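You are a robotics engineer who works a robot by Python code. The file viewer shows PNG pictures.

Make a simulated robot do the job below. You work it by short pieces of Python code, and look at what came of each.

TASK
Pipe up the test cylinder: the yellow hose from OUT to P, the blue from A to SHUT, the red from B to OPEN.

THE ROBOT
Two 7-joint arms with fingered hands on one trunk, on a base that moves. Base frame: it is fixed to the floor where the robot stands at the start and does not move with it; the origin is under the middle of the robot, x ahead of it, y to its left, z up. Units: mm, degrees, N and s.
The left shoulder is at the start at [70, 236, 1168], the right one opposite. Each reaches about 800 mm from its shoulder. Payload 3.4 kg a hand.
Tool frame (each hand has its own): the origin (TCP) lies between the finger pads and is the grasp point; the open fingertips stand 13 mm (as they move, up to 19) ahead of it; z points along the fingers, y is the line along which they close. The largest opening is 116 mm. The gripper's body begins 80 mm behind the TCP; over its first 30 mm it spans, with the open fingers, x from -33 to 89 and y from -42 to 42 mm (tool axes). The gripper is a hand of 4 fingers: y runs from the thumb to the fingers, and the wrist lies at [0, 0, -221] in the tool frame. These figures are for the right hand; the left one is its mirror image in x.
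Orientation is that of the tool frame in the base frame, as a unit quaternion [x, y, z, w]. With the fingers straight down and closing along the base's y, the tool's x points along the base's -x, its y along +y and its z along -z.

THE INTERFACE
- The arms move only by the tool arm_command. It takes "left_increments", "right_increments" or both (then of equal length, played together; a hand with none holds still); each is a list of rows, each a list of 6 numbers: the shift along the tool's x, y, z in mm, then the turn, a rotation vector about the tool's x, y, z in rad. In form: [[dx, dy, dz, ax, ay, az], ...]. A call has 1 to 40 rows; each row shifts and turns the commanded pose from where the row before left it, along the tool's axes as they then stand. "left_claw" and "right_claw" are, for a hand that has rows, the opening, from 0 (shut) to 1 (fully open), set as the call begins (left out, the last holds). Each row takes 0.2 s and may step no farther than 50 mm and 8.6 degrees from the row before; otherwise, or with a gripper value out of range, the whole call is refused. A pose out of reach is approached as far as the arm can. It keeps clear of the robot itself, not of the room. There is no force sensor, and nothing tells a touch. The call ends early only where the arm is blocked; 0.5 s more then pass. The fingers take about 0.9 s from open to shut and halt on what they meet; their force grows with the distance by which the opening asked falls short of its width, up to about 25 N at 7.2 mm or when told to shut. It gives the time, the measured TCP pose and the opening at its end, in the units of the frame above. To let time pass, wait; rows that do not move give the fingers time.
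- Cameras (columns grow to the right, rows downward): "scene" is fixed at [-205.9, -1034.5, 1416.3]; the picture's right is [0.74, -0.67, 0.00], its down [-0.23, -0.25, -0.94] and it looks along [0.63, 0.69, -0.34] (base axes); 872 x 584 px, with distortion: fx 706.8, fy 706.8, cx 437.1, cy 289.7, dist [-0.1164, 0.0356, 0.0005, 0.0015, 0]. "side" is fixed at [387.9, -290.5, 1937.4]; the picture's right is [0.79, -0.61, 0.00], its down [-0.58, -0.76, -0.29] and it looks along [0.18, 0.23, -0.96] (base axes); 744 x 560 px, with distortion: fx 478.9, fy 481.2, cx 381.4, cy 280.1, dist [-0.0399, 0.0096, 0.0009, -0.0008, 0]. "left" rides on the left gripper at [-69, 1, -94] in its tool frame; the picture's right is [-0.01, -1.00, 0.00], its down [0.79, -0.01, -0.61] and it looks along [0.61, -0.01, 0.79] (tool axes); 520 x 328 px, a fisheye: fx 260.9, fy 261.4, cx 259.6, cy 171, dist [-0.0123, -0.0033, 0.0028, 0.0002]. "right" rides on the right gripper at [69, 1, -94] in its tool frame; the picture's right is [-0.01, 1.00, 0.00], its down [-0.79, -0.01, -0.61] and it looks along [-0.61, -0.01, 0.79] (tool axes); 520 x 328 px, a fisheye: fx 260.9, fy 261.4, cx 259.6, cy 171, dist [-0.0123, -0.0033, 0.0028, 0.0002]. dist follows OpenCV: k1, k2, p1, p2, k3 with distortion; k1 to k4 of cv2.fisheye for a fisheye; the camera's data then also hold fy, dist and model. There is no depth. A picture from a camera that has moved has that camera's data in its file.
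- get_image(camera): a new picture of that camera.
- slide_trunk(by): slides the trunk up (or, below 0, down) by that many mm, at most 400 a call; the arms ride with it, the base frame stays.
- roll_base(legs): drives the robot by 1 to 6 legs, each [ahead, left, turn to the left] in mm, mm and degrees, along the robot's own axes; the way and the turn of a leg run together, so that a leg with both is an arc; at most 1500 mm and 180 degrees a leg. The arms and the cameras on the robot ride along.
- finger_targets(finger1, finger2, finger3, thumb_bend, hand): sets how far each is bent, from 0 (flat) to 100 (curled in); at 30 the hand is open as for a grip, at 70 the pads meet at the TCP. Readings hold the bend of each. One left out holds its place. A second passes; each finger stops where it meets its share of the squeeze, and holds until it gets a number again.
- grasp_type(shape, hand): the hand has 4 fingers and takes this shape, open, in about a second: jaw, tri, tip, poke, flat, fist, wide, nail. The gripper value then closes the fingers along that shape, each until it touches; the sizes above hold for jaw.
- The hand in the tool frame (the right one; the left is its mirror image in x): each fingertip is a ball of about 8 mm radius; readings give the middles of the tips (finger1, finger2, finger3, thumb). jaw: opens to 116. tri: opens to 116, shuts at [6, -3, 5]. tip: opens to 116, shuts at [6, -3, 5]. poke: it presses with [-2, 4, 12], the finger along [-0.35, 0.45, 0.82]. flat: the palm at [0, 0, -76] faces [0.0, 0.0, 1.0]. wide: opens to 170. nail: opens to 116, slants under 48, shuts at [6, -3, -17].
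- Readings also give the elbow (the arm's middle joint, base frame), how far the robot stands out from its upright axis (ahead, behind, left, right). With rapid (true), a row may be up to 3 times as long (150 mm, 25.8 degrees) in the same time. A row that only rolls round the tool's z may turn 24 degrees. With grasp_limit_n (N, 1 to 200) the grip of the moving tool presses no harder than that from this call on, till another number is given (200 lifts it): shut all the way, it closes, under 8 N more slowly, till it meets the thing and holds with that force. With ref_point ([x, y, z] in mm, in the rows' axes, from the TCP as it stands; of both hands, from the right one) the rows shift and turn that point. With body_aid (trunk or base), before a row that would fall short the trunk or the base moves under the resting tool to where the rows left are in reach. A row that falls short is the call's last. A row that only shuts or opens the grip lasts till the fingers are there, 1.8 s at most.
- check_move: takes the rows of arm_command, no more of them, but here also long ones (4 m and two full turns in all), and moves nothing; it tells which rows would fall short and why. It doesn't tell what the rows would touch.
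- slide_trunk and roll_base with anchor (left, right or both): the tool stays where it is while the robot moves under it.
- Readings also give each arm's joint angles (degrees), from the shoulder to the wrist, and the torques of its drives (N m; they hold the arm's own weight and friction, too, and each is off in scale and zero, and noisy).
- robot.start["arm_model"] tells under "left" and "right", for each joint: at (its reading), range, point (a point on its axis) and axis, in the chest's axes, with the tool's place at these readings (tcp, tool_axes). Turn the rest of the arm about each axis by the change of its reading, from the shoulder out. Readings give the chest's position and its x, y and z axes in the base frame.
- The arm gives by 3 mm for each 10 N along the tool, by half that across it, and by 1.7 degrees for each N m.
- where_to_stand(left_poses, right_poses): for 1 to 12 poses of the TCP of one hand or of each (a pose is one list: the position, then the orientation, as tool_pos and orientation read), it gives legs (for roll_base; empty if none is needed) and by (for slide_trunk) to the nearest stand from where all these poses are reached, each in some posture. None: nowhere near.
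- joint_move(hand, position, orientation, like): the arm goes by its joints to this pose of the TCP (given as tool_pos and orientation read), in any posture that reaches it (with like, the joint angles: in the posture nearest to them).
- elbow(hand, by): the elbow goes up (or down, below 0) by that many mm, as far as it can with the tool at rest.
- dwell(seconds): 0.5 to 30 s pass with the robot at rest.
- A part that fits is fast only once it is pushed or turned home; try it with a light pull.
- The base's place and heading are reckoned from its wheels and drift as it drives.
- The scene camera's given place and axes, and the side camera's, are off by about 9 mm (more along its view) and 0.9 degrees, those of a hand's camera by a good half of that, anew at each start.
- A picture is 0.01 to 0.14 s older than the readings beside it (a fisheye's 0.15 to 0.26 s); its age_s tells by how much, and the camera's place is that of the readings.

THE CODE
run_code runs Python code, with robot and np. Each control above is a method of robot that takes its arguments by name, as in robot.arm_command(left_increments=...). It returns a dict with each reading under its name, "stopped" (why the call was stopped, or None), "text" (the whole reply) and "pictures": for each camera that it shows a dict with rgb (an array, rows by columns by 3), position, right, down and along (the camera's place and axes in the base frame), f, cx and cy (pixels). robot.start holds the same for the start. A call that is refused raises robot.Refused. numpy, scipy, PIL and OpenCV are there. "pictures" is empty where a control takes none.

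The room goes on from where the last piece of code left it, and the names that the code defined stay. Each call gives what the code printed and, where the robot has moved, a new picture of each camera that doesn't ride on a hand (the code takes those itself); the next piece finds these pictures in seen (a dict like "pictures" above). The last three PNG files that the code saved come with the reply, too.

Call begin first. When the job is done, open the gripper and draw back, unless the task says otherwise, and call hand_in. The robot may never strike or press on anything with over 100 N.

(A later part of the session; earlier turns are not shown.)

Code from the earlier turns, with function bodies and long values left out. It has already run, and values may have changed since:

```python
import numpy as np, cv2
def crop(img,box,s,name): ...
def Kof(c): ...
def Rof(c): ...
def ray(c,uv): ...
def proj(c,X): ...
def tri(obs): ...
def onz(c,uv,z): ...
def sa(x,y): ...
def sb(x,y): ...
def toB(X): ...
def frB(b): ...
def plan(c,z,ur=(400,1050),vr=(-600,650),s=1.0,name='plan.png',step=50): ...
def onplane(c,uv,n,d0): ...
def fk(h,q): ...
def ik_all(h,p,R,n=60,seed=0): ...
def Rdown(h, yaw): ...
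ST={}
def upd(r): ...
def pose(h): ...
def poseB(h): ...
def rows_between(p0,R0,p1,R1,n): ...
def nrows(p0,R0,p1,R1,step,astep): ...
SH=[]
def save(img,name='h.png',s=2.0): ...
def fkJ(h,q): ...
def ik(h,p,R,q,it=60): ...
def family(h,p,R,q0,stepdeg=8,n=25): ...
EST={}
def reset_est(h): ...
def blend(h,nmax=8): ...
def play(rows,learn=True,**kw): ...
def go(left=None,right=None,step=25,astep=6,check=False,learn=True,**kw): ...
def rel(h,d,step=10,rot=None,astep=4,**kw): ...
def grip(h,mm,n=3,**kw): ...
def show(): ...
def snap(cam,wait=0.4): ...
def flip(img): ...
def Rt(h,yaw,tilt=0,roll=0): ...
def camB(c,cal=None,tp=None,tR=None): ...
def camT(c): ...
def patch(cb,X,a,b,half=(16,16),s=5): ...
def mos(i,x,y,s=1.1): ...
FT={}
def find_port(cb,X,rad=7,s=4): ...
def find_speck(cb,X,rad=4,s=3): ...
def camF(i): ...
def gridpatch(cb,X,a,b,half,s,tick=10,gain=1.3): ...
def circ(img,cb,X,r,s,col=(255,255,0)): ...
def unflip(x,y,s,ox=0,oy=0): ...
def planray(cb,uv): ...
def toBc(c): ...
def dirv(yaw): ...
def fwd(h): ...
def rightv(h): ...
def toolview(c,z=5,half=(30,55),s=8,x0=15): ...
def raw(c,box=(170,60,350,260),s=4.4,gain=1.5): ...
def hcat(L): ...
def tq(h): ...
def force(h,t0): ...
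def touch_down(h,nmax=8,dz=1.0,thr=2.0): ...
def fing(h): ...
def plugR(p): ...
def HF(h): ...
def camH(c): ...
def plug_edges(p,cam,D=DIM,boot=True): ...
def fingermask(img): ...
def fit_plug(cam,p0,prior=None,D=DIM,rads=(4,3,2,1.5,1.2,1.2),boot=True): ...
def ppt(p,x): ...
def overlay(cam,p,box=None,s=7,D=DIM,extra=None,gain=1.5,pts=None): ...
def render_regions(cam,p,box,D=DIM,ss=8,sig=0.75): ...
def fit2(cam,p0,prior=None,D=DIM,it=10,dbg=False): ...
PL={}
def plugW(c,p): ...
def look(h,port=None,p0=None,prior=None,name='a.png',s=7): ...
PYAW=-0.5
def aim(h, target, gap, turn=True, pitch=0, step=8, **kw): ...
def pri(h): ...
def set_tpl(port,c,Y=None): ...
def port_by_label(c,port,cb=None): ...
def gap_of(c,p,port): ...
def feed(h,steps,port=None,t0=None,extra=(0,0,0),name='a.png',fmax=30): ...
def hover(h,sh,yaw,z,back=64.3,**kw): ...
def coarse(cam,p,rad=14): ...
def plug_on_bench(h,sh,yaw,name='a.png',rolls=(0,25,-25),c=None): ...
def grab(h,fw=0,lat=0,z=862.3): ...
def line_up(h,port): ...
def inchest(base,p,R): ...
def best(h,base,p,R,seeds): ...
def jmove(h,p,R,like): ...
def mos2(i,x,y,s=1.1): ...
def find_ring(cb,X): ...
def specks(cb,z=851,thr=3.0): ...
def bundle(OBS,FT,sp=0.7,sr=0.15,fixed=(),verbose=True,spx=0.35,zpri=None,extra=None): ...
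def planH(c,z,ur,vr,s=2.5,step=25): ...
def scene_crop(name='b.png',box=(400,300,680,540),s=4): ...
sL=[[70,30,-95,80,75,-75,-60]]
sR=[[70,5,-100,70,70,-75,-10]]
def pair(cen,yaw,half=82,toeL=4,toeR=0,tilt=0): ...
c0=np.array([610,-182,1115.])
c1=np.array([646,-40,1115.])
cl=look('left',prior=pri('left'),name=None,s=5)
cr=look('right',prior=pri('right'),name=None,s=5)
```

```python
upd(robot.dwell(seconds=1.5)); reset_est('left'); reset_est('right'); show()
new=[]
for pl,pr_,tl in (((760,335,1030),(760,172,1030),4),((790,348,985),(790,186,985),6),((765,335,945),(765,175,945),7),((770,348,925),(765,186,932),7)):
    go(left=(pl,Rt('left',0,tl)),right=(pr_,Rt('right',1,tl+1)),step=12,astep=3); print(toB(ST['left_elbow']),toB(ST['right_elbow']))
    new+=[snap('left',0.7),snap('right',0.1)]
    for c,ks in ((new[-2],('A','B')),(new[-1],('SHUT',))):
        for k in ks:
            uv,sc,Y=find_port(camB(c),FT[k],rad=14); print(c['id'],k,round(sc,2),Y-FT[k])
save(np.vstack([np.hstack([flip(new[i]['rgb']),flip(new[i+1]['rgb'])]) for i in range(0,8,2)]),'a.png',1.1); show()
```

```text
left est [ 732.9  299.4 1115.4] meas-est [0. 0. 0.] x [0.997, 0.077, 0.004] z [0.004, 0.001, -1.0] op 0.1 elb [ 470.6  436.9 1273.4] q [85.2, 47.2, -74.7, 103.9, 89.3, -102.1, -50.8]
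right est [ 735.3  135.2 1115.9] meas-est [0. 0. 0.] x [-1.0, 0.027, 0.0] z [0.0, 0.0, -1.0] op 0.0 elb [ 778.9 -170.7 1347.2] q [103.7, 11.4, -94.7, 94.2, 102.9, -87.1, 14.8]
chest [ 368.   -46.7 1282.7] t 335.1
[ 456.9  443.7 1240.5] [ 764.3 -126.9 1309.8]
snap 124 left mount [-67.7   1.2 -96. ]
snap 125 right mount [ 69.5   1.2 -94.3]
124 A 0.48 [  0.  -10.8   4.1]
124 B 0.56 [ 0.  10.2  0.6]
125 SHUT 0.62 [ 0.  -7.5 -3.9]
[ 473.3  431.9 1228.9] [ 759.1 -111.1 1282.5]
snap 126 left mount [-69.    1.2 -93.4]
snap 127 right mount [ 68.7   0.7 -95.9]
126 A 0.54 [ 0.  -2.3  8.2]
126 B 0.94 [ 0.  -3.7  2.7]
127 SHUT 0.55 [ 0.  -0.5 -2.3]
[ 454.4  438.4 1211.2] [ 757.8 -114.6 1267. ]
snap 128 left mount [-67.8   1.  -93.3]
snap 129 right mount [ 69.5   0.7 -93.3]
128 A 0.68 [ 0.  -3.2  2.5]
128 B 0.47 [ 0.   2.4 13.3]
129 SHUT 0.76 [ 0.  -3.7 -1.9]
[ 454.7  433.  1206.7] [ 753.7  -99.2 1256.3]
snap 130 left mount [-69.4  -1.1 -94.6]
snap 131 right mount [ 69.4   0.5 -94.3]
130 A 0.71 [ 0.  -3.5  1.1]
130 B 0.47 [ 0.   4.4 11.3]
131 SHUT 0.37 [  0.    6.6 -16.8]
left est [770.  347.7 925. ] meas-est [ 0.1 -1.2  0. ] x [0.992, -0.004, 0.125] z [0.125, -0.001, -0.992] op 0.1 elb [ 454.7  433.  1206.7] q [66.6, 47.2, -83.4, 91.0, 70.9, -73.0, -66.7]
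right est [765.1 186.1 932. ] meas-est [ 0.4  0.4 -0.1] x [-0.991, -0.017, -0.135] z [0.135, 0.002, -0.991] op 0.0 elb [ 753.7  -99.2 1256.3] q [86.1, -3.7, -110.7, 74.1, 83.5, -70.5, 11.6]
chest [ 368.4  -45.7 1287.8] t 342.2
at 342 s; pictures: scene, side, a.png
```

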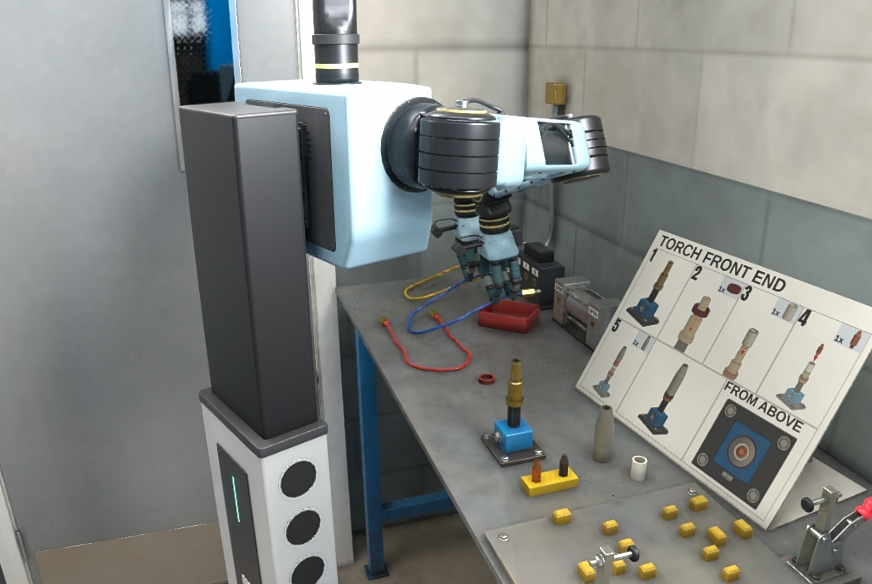

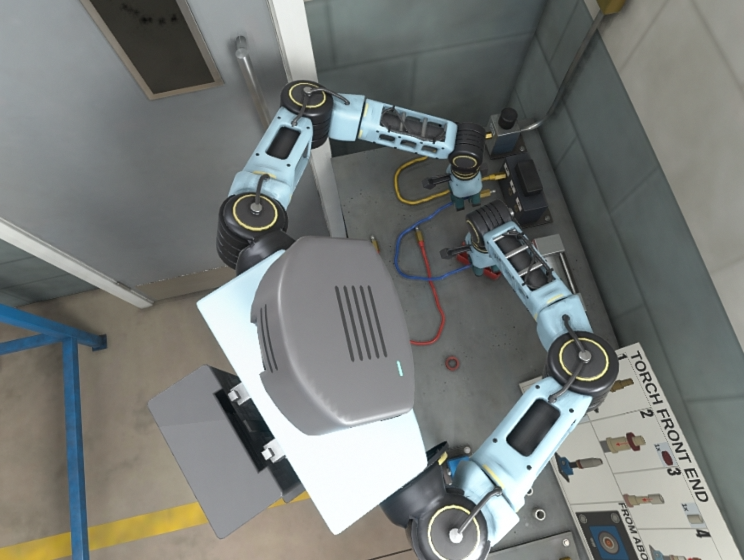

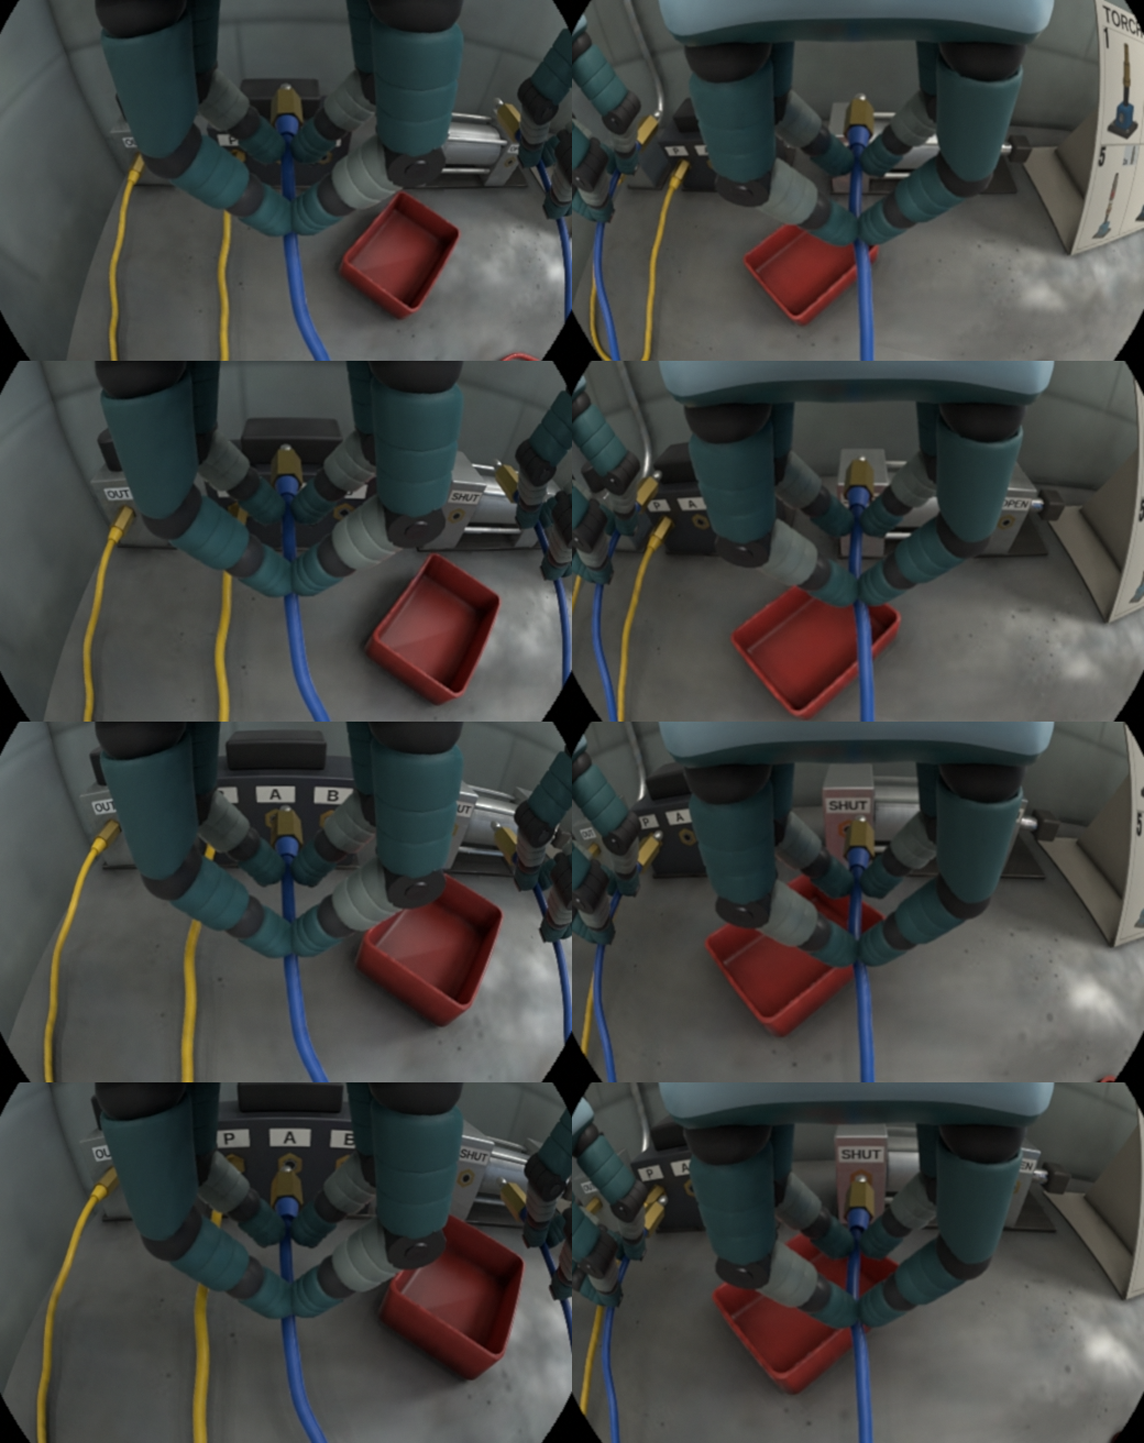

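```python
FT0={k:FT[k].copy() for k in ('OUT','P','A','B','SHUT','OPEN')}
for k in FT0: FT[k]=FT0[k]+[2.5,-3.5,0]
go(left=((775,344,916),Rt('left',-1,7)),right=((760,183,918),Rt('right',2,8)),step=6); new+=[snap('left',0.7),snap('right',0.1)]
for k in ('A','B','SHUT','OPEN'):
    ob=[]
    for c in new:
        u0=proj(camB(c),FT[k])
        if not(10<u0[0]<510 and 10<u0[1]<318): continue
        uv,sc,Y=find_port(camB(c),FT[k],rad=7)
        if sc>0.83: ob.append((camB(c),uv)); print(k,c['id'],c['cam'],round(sc,2),Y-FT[k])
    if len(ob)>1: print(k,'tri',tri(ob)[0],'now',FT[k],np.array(tri(ob)[1]).tolist())
```

```text
snap 132 left mount [-68.3   0.4 -93.7]
snap 133 right mount [ 70.2   0.1 -95.3]
A 127 right 0.96 [ 0.  -0.7 -3.5]
A 129 right 0.95 [ 0.  -0.  -1.8]
A 132 left 0.96 [ 0.  -1.7  0.2]
A tri [888.3 342.5 907.4] now [890.6 344.7 907.5] [[0.7, 0.8], [-0.2, 0.2], [-0.7, -1.4]]
B 126 left 0.94 [ 0.  -0.9  0.5]
SHUT 126 left 0.95 [ 0.  -0.5  0.5]
SHUT 130 left 0.95 [ 0.   1.3 -2.5]
SHUT 132 left 0.96 [ 0.  -2.1 -0.9]
SHUT 133 right 0.97 [ 0.  -2.1 -5.7]
SHUT tri [890.7 181.8 906.4] now [888.5 184.3 910. ] [[0.7, -1.4], [-1.6, -0.1], [1.6, -1.2], [-0.6, 3.1]]
OPEN 124 left 0.93 [ 0.  -3.2  1.3]
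OPEN 127 right 0.93 [ 0.   0.  -3.8]
OPEN tri [882.2  50.2 914.8] now [891.7  42.  907. ] [[0.1, -1.4], [-0.1, 2.0]]
at 343 s; pictures: scene, side
```

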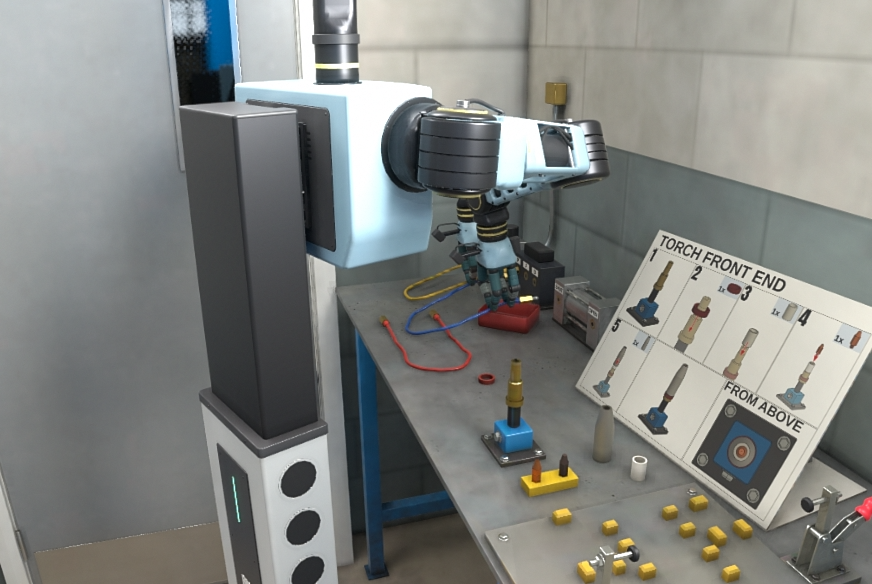

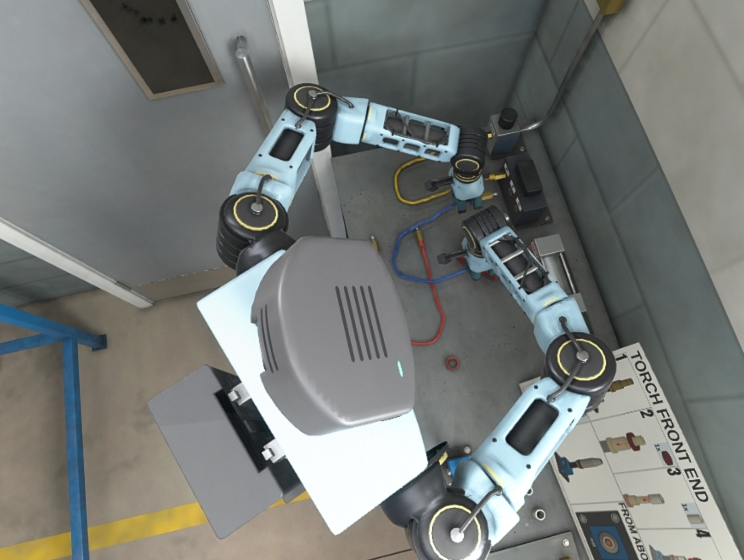

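```python
FT['A']=np.array([889.7,343,907.4])
go(right=((772,183,920),None),step=6)
err=line_up('left','A'); show()
T0=feed('left',[4,3,3],'A',extra=(0,err[1],err[2]))
```

```text
snap 134 left mount [-68.1   0.7 -93.7]
plug in hand [ 64.2   0.  -10.1   1.   -6.2  -4.1] bootend [26.1 -0.7 -5.9] rms 0.32 | world sh [840.  343.2 914.1] tip [856.  343.2 914.3] yaw 0.1 pitch 0.8
port A seen-known [0.  0.5 0.9] score 0.96 tip-port [-33.7  -0.3   6. ]
aim move [16.8  1.3 -4.9]
snap 135 left mount [-68.9  -0.4 -93.9]
plug in hand [ 64.3   0.1 -10.3   1.2  -6.4  -6.6] bootend [26.2 -0.7 -6.1] rms 0.31 | world sh [856.8 343.6 908. ] tip [872.8 343.5 908. ] yaw -0.4 pitch -0.2
port A seen-known [0.  1.4 1.2] score 0.94 tip-port [-16.9  -0.9  -0.6]
aim move [11.9  1.2  0.4]
snap 136 left mount [-69.9   1.5 -93.7]
plug in hand [ 64.2  -0.2 -10.5   0.7  -6.8  -8.7] bootend [26.2 -0.7 -5.9] rms 0.32 | world sh [868.8 344.2 908.5] tip [884.8 344.  908.4] yaw -1.0 pitch -0.4
port A seen-known [0.  2.3 2.5] score 0.69 tip-port [-4.9  1.   1. ]
by label [889.7 344.8 908.4] 0.99557865 port-tip [ 4.9  0.8 -0. ]
left est [803.8 346.4 911.8] meas-est [ 0.7 -0.4  0.2] x [0.993, -0.03, 0.113] z [0.113, -0.003, -0.994] op 0.1 elb [ 489.2  413.9 1200.1] q [66.8, 39.0, -83.2, 79.0, 71.5, -72.5, -72.2]
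right est [772.  182.9 919.9] meas-est [ 0.  -0.3 -0.3] x [-0.99, -0.035, -0.138] z [0.138, 0.006, -0.99] op 0.0 elb [ 750.9 -105.1 1253.9] q [84.7, -3.2, -111.3, 73.1, 82.4, -69.4, 9.7]
chest [ 368.8  -46.  1287.8] t 346.9
snap 137 left mount [-67.7  -1.8 -94.6]
  cmd [807.8 347.1 911.8] m-c [-1.  -0.6 -0.7] plug [ 64.1  -0.2 -10.4   0.7  -6.9  -8.1] yw -0.9 pt -0.5 F [0. 0. 0.] gap 18.9 [0.  1.2 1.9] 1.00 op 0.1
snap 138 left mount [-68.3   0.7 -95.2]
  cmd [810.8 347.1 911.8] m-c [-0.5  0.5 -1.6] plug [ 64.2  -0.3 -10.6   0.7  -6.9  -8.7] yw -1.0 pt -0.6 F [-0.4 -0.2  0.1] gap 16.0 [0.  1.3 1.9] 1.00 op 0.1
snap 139 left mount [-67.4  -0.  -93.7]
  cmd [813.8 347.1 911.8] m-c [-1.9 -0.8 -0.2] plug [ 64.1  -0.6 -11.    0.4  -7.8 -10.1] yw -1.3 pt -1.4 F [-1.1 -0.1 -0.3] gap 14.9 [0.  1.3 2.3] 1.00 op 0.1
at 349 s; pictures: scene, side, b.png, a.png
```

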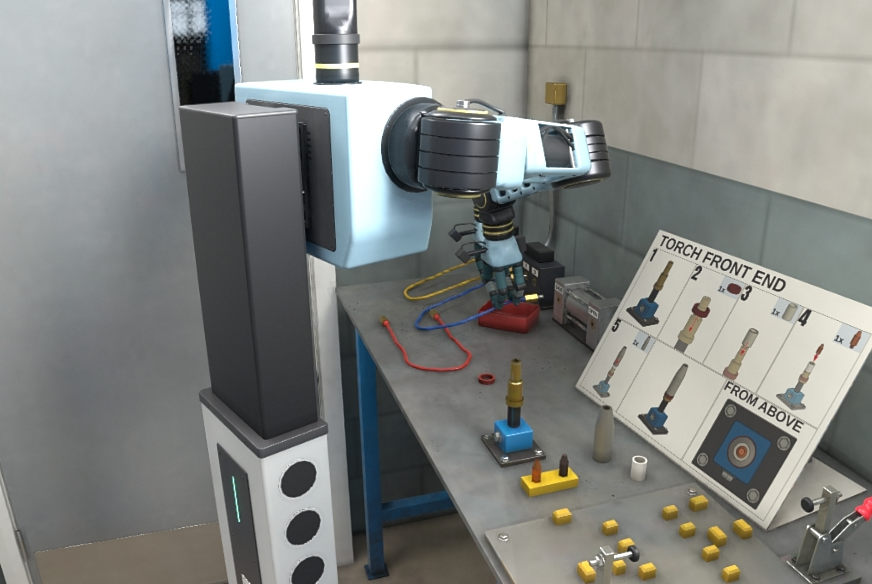

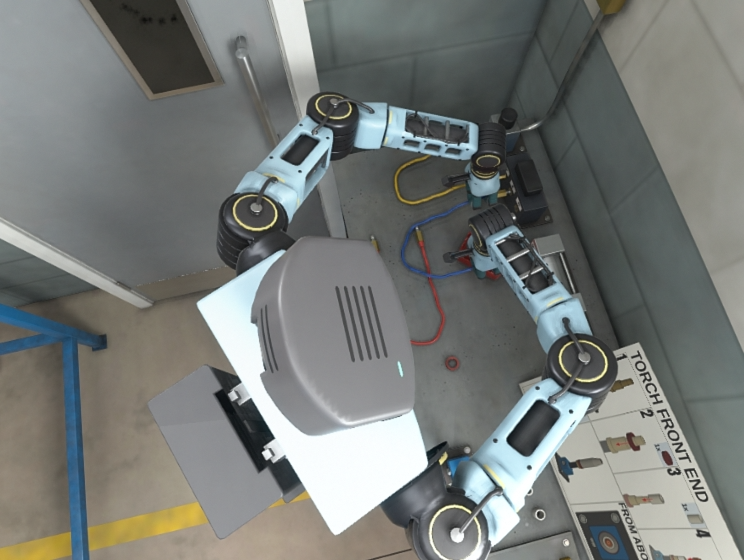

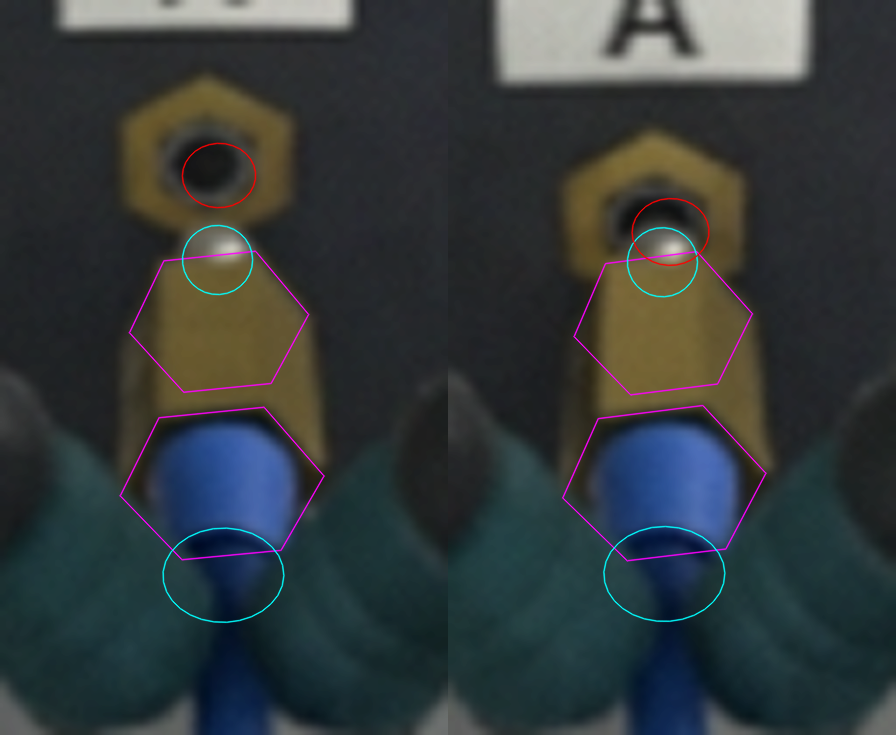

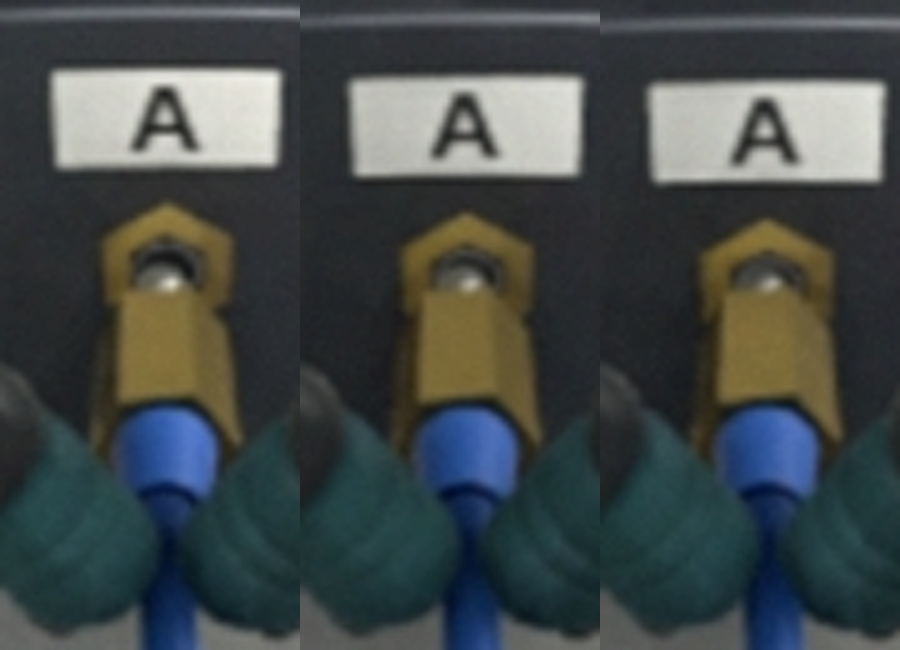

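```python
feed('left',[3,3,3,3,2,2,2],'A',T0,fmax=24); fing('left')
```

```text
snap 140 left mount [-69.7   2.9 -95.1]
  cmd [816.8 347.1 911.8] m-c [-1.1  1.3 -1.3] plug [ 64.1  -1.5 -10.8  -0.8  -6.9 -11.5] yw -2.5 pt -0.5 F [-5.4  0.3 -0.3] gap 11.2 [0.  0.7 2.4] 0.99 op 0.1
snap 141 left mount [-68.2   0.9 -96. ]
  cmd [819.8 347.  911.8] m-c [-0.7 -0.8 -1.7] plug [ 64.2  -0.9 -10.4   0.2  -6.1 -11.2] yw -1.5 pt 0.3 F [-2.6 -0.3 -1.5] gap 7.9 [0.  1.5 2.9] 0.99 op 0.1
snap 142 left mount [-68.8   2.4 -95.8]
  cmd [822.8 347.  911.8] m-c [-2.5  0.6 -1.9] plug [ 64.2  -1.  -11.   -0.2  -6.7 -11.9] yw -1.9 pt -0.3 F [-8.   0.2  1.1] gap 5.9 [0.  1.7 2.8] 0.99 op 0.1
snap 143 left mount [-69.1   1.  -95.1]
  cmd [825.8 347.  911.8] m-c [-5.   1.  -0.7] plug [ 64.2  -0.9 -10.6  -0.1  -5.7 -11.6] yw -1.8 pt 0.7 F [-10.2   0.1  -0.1] gap 4.7 [0.  1.7 4.3] 0.99 op 0.1
snap 144 left mount [-68.1   0.4 -96.3]
  cmd [827.8 347.  911.8] m-c [-5.3 -0.4 -2. ] plug [ 64.3  -0.8 -10.5   0.2  -4.9 -12.7] yw -1.5 pt 1.4 F [-13.4   0.6  -1.2] gap 4.0 [0.  2.  5.3] 0.98 op 0.1
snap 145 left mount [-70.   -0.4 -93.5]
  cmd [829.8 346.9 911.8] m-c [-5.7 -1.2 -0.3] plug [ 64.2  -1.  -10.6  -0.2  -4.9 -12.9] yw -1.9 pt 1.5 F [-15.6   0.3  -1.5] gap 3.0 [0.  1.7 5.8] 0.98 op 0.1
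snap 146 left mount [-68.2   0.3 -94. ]
  cmd [831.8 346.9 911.8] m-c [-6.1 -0.4 -1.9] plug [ 64.4  -0.7  -7.2   0.1   1.2 -11.8] yw -1.6 pt 7.5 F [-12.2  -0.2  -0.7] gap -4.7 [0.  1.8 5.1] 0.99 op 0.1
left 0.1 [[-18.7, 9.3, 4.4], [18.9, 10.1, 5.5], [19.2, -6.9, 6.0], [-18.3, -2.1, 4.6]] [69.0, 68.0, 70.0, 70.0]
at 355 s; pictures: scene, side, a.png
```

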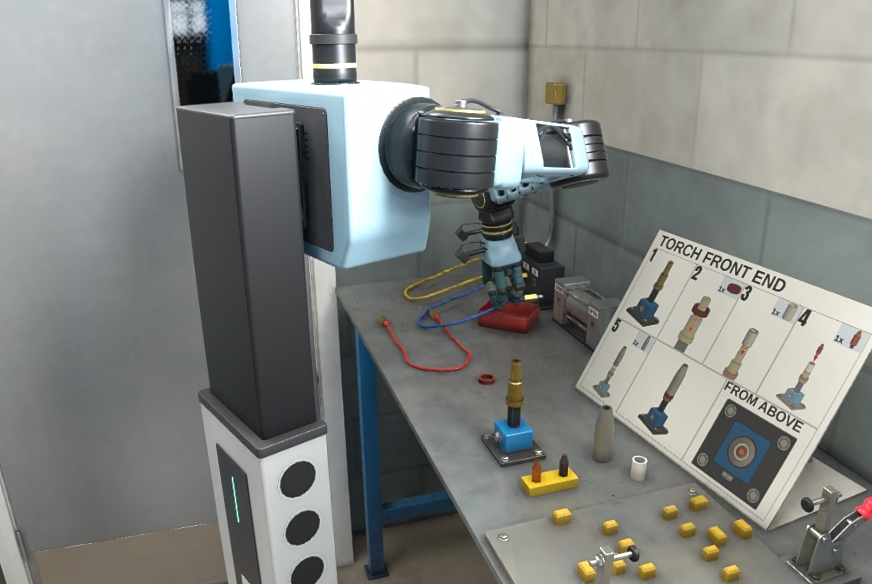

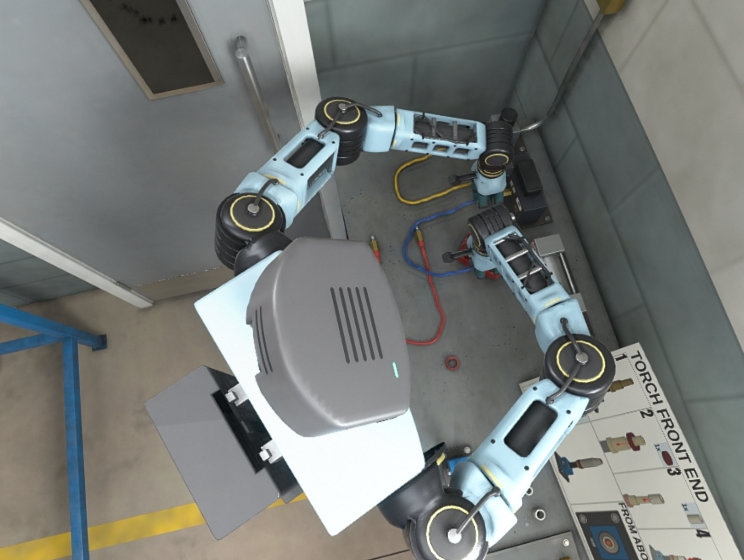

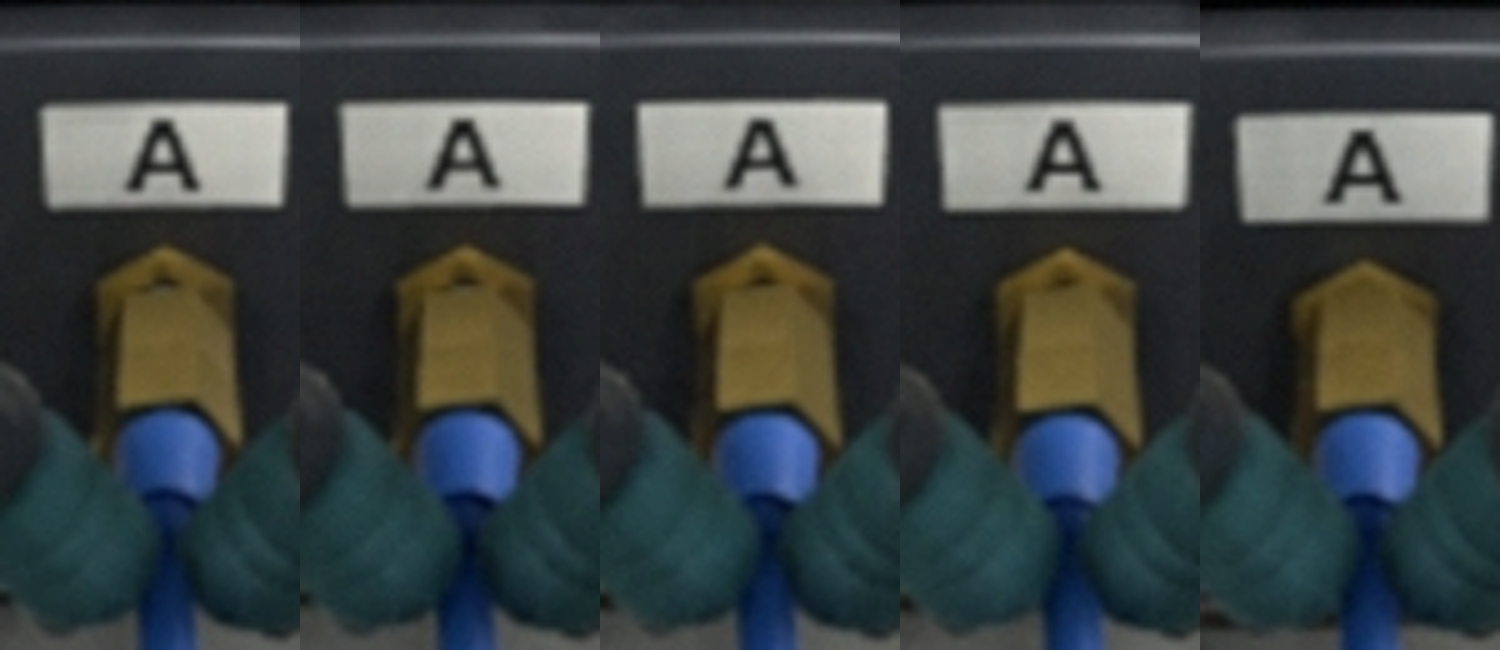

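```python
feed('left',[3,-6,-4,-4,-2],'A',T0,fmax=26,name='b.png'); fing('left')
```

```text
snap 147 left mount [-67.6   1.1 -93.6]
  cmd [834.8 346.9 911.8] m-c [-7.2 -0.3 -0.8] plug [ 64.4  -1.   -7.8  -0.1   0.8 -12.5] yw -1.8 pt 7.2 F [-18.    0.4  -0.3] gap -5.5 [0.  1.6 5.8] 0.97 op 0.1
snap 148 left mount [-70.    0.8 -93. ]
  cmd [828.8 347.  911.8] m-c [-1.4 -0.3  0. ] plug [ 64.4  -0.5  -8.3   0.6  -0.4 -12.2] yw -1.1 pt 6.0 F [-7.6 -0.4 -1.2] gap -4.2 [0.  2.1 2.7] 0.99 op 0.1
snap 149 left mount [-67.2   1.5 -92.4]
  cmd [824.8 347.  911.8] m-c [ 0.5  0.4 -0.2] plug [ 64.5  -0.7  -8.2   0.4  -1.2 -12.2] yw -1.2 pt 5.2 F [-1.7 -1.5 -0.1] gap -3.6 [0.  1.9 0.9] 0.99 op 0.1
snap 150 left mount [-67.9   0.2 -95.7]
  cmd [820.8 347.  911.8] m-c [ 3.1 -0.7 -1.2] plug [ 64.5  -0.3  -7.9   0.4  -2.  -10.2] yw -1.2 pt 4.4 F [ 7.  -0.2 -0.1] gap -2.9 [ 0.   2.  -0.6] 0.98 op 0.1
snap 151 left mount [-68.1   1.  -93.7]
  cmd [818.8 347.  911.8] m-c [ 5.2 -1.9 -0.8] plug [ 64.5  -0.4  -8.    0.4  -2.9 -10. ] yw -1.3 pt 3.5 F [12.  -0.3 -0.2] gap -2.6 [ 0.   1.9 -1.7] 0.97 op 0.1
left 0.1 [[-18.7, 9.3, 4.4], [18.9, 10.1, 5.5], [19.2, -6.9, 6.0], [-18.3, -2.1, 4.6]] [69.0, 68.0, 70.0, 70.0]
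at 359 s; pictures: scene, side, b.png
```

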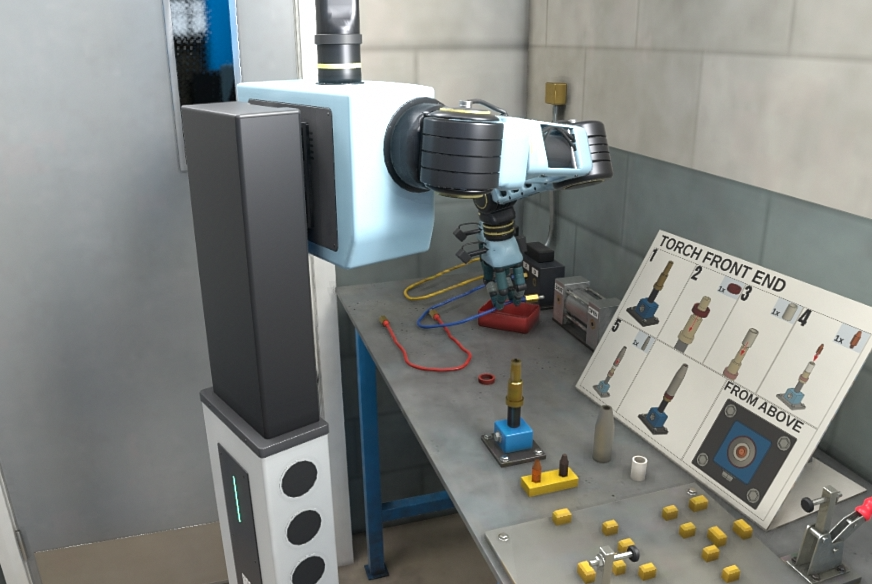

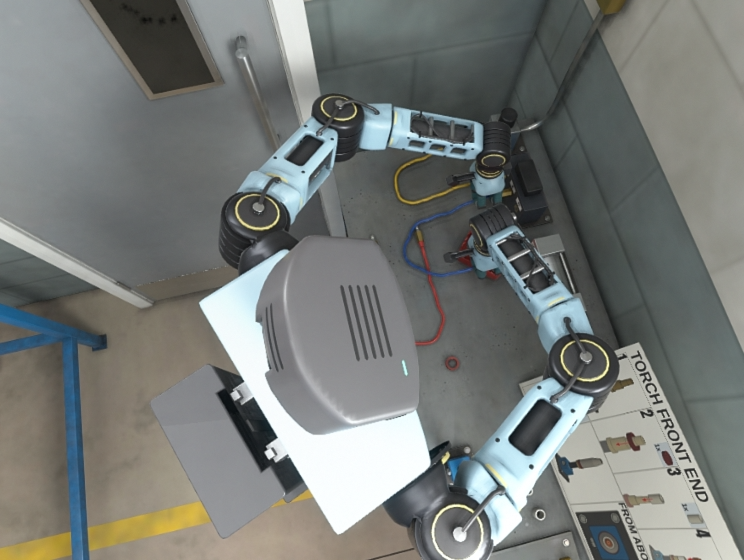

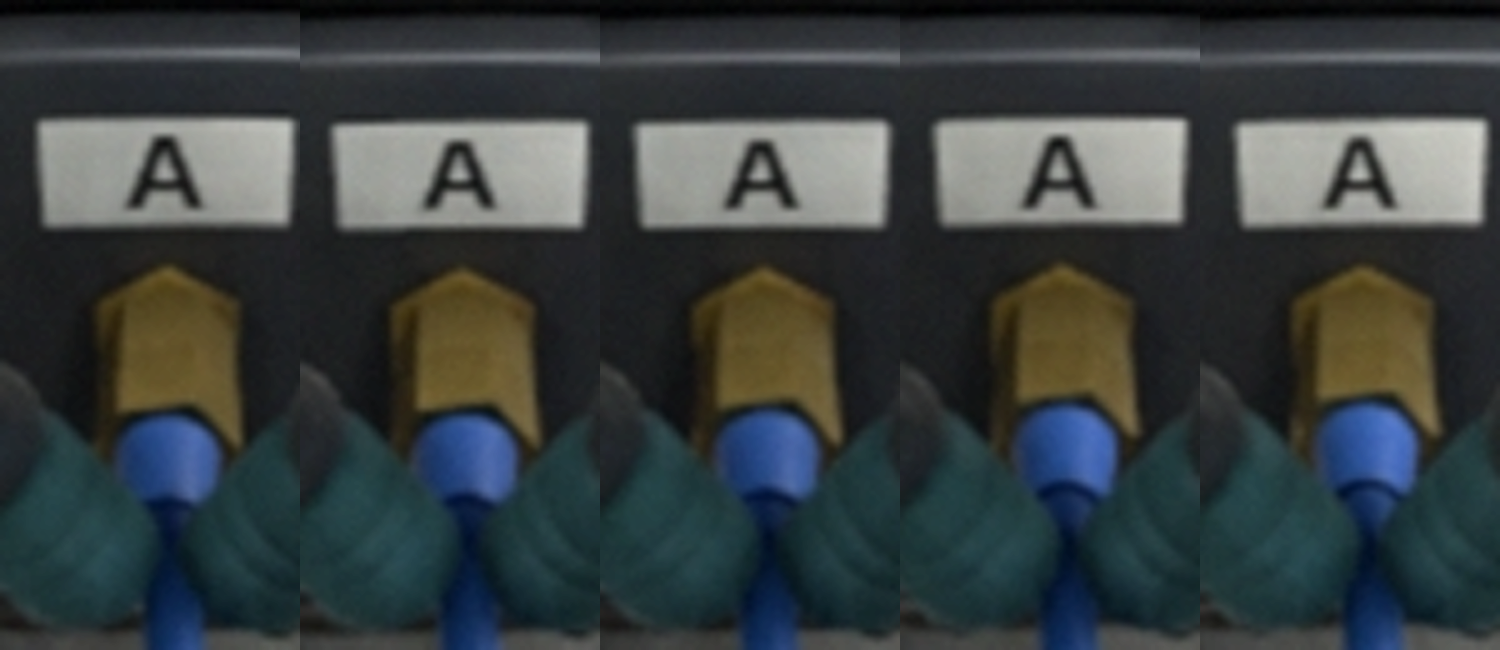

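```python
rel('left',dirv(PYAW)*5.3,step=3,learn=False)
grip('left',22,n=4,learn=False)
rel('left',(-3,0,45),step=10)
go(left=((810,345,965),Rt('left',-35,10)),step=12,astep=5,left_claw=0.9); show()
FT['SHUT']=np.array([889.5,182.2,905.0])
c=look('right','SHUT',prior=pri('right'),name='a.png'); cl=snap('left')
uv,sc,Y=find_port(camB(cl),FT['SHUT'],rad=9); uv2,sc2,Y2=find_port(camB(c),FT['SHUT'],rad=9); print(sc,Y,sc2,Y2,tri([(camB(cl),uv),(camB(c),uv2)]))
# face distance from the size of the hex ring, compared with A seen by the left camera
def hexw(c,Y):
    im=patch(camB(c),Y,(0,-1,0),(0,0,-1),half=(15,3),s=10)[0].astype(float).mean(0); y=(im[:,0]-im[:,2]); d=np.gradient(cv2.GaussianBlur(y[None],(0,0),3)[0])
    l=np.argmax(d[:80]); r=220+np.argmin(d[220:]); return (r-l)/10
print('hex widths',[round(hexw(SH[i],SH[i]['Y']),2) for i in (45,47,74,75,134,135)],hexw(c,Y2))
save(np.clip(flip(cl['rgb'])*1.3,0,255).astype(np.uint8),'b.png',2.2)
```

```text
left est [810.  345.1 965. ] meas-est [ 0.2  0.8 -0.4] x [0.806, -0.566, 0.174] z [0.143, -0.099, -0.985] op 102.8 elb [ 477.9  426.5 1219.4] q [70.1, 42.4, -79.7, 81.6, 79.0, -75.0, -108.5]
right est [771.8 182.8 920. ] meas-est [-0.8 -0.1  0.6] x [-0.99, -0.035, -0.137] z [0.137, 0.004, -0.991] op 0.0 elb [ 754.2 -104.4 1251.1] q [84.4, -3.4, -111.5, 72.7, 82.3, -69.2, 9.6]
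chest [ 367.9  -44.8 1289.8] t 365.3
snap 152 right mount [ 69.7  -1.  -94.2]
plug in hand [ 64.   -2.9 -11.   -3.5  -7.7 -10.2] bootend [26.1 -0.6 -5.9] rms 0.36 | world sh [836.7 182.2 917.9] tip [852.7 181.8 918. ] yaw -1.5 pitch 0.2
port SHUT seen-known [0.  0.5 1.1] score 0.97 tip-port [-36.8  -0.9  11.9]
snap 153 left mount [-68.    1.9 -94.6]
0.95893145 [889.5 179.9 908.4] 0.96804345 [889.5 182.7 906.1] (array([887.3, 182.3, 908.7]), [array([-0.1, -1.2]), array([-0.3,  1.5])])
hex widths [np.float64(17.1), np.float64(17.4), np.float64(18.5), np.float64(18.7), np.float64(18.2), np.float64(18.2)] 18.1
at 365 s; pictures: scene, side, a.png, b.png
```

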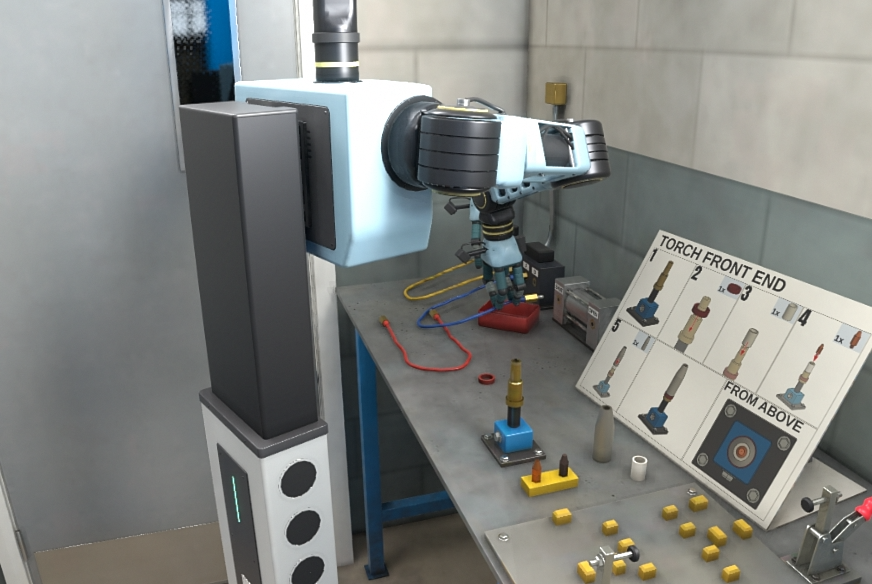

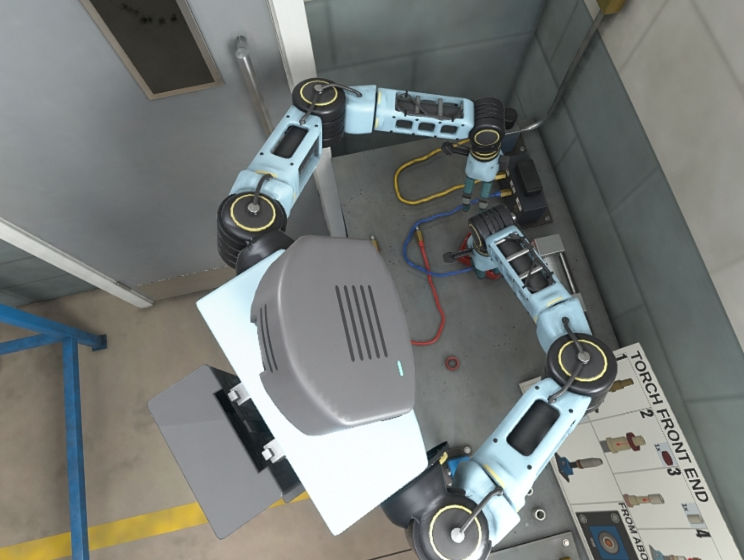

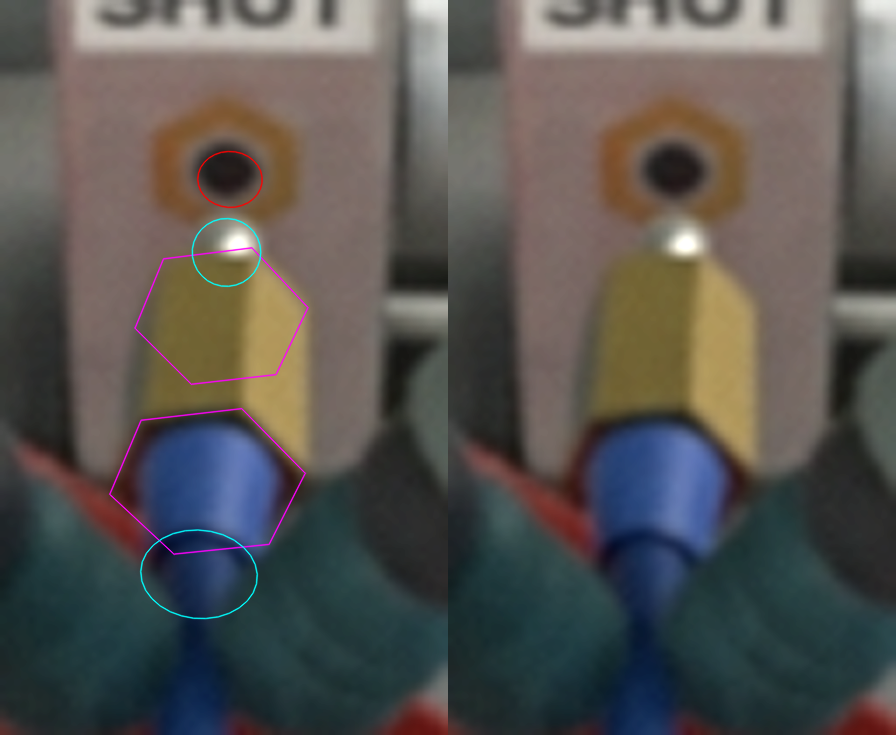

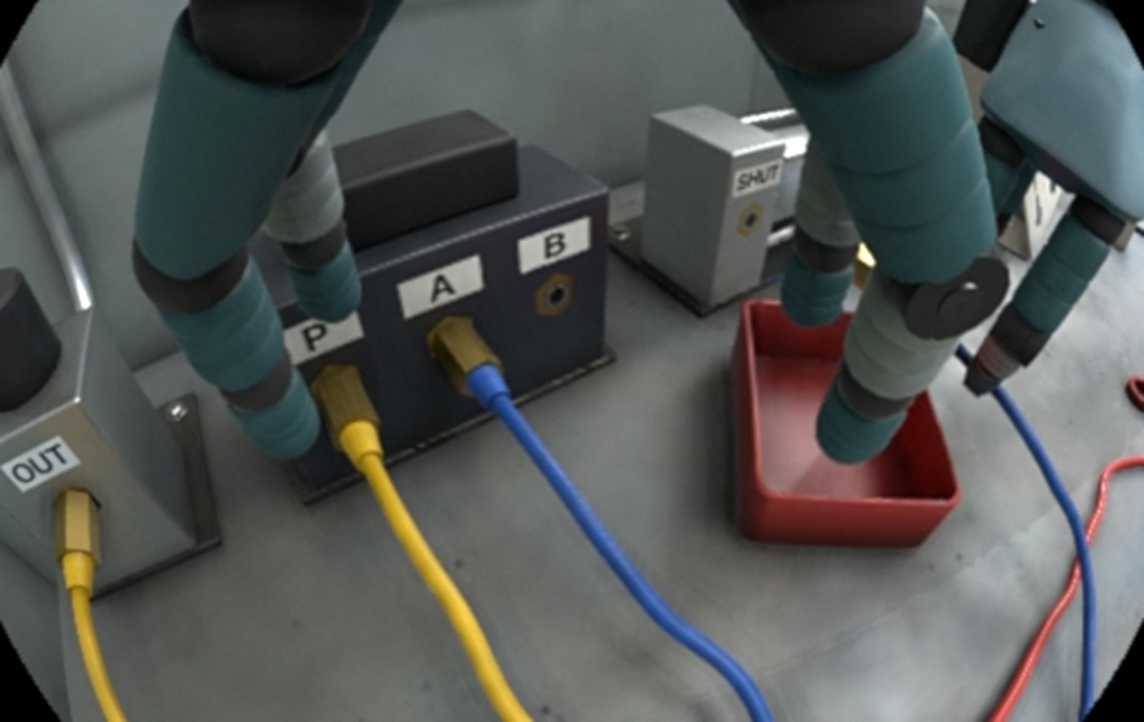

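```python
FT['SHUT']=np.array([888.7,182.6,906.6])
err=line_up('right','SHUT'); show()
def feed(h,steps,port=None,t0=None,extra=(0,0,0),name='a.png',fmax=30):
    L=[]
    for k,s_ in enumerate(steps):
        rel(h,dirv(PYAW)*s_+(np.array(extra) if k==0 else 0),step=2,learn=False)
        if t0 is None: t0=tq(h)
        c=snap(h,0.3); cam=camH(c); p,info=fit2(cam,PL[h],prior=pri(h),it=7); PL[h]=p; sh,d,yw,pt=plugW(c,p); f=force(h,t0); g,Y,sc=gap_of(c,p,port)
        print('  cmd',EST[h]['p'],'m-c',poseB(h)[0]-EST[h]['p'],'plug',p,'yw %.1f pt %.1f'%(yw,pt),'F',f,'gap %.1f'%g,Y-FT[port],'%.2f'%sc,'op',ST[h+'_opening'])
        y0=175 if h=='left' else 163
        L.append(flip(np.clip(cv2.resize(c['rgb'][y0:y0+130,232:292],None,fx=5,fy=5,interpolation=cv2.INTER_CUBIC)*1.6,0,255).astype(np.uint8)))
        if f[0]<-fmax: break
    save(hcat(L[-5:]),name,1); return t0
T0=feed('right',[4,3,3],'SHUT',extra=(0,err[1],err[2]))
```

```text
snap 154 right mount [ 69.7  -1.  -94.2]
plug in hand [ 64.   -2.9 -11.1  -3.5  -7.8 -10.1] bootend [26.2 -0.6 -6. ] rms 0.36 | world sh [836.8 182.2 917.9] tip [852.8 181.8 917.9] yaw -1.5 pitch 0.2
port SHUT seen-known [ 0.   0.1 -0.1] score 0.97 tip-port [-35.9  -0.8  11.4]
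aim move [ 18.9  -0.4 -11.2]
snap 155 right mount [ 69.7   1.3 -93. ]
plug in hand [ 63.9  -2.8 -11.4  -3.4  -8.6  -7.1] bootend [26.1 -0.6 -5.7] rms 0.31 | world sh [855.6 183.  906.3] tip [871.6 182.9 906.1] yaw -0.4 pitch -0.8
port SHUT seen-known [ 0.   0.3 -0.6] score 0.96 tip-port [-17.1   0.    0. ]
aim move [12.1  0.2 -1.2]
snap 156 right mount [ 69.1  -0.8 -94.3]
plug in hand [ 64.   -2.8 -11.3  -3.4  -8.5  -5.3] bootend [26.2 -0.5 -5.7] rms 0.31 | world sh [867.7 183.2 906.2] tip [883.7 183.  906.2] yaw -0.5 pitch 0.1
port SHUT seen-known [ 0.  -0.5  2.2] score 0.51 tip-port [-5.   0.4 -0.4]
by label [888.7 182.3 905.8] 0.9499738 port-tip [ 5.  -0.7 -0.4]
left est [810.1 345.  964.7] meas-est [ 0.2 -0.3 -0.8] x [0.806, -0.566, 0.175] z [0.143, -0.101, -0.985] op 102.8 elb [ 479.   424.7 1219.5] q [70.1, 42.3, -79.6, 81.4, 79.1, -75.1, -108.6]
right est [802.7 182.7 907.8] meas-est [-0.5  0.5  0.2] x [-0.988, -0.049, -0.149] z [0.149, 0.004, -0.989] op 0.0 elb [ 749.8  -98.5 1245.1] q [82.3, -3.9, -111.5, 65.7, 82.0, -68.0, 3.0]
chest [ 367.9  -44.7 1289.8] t 368.1
snap 157 right mount [ 68.5   0.9 -92.9]
  cmd [806.7 182.  907.4] m-c [-0.8 -0.2  1.4] plug [ 63.9  -2.7 -11.3  -3.4  -8.6  -5.5] yw -0.5 pt 0.0 F [0. 0. 0.] gap 17.6 [ 0.  -0.6 -0.5] 0.94 op 0.0
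snap 158 right mount [ 69.5   1.5 -92.6]
  cmd [809.7 181.9 907.4] m-c [ 0.3 -0.5  1.1] plug [ 63.9  -2.8 -11.5  -3.4  -8.8  -5.5] yw -0.5 pt -0.2 F [ 0.3  0.4 -1.5] gap 15.4 [ 0.  -0.  -0.3] 0.94 op 0.0
snap 159 right mount [ 69.    0.4 -94.7]
  cmd [812.7 181.9 907.4] m-c [-1.4  0.1  0.2] plug [ 63.9  -2.7 -11.6  -3.2  -8.7  -5.8] yw -0.3 pt -0.2 F [-1.6 -0.4 -0.8] gap 13.3 [ 0.  -0.1  0.2] 0.93 op 0.0
at 371 s; pictures: scene, side, b.png, a.png
```

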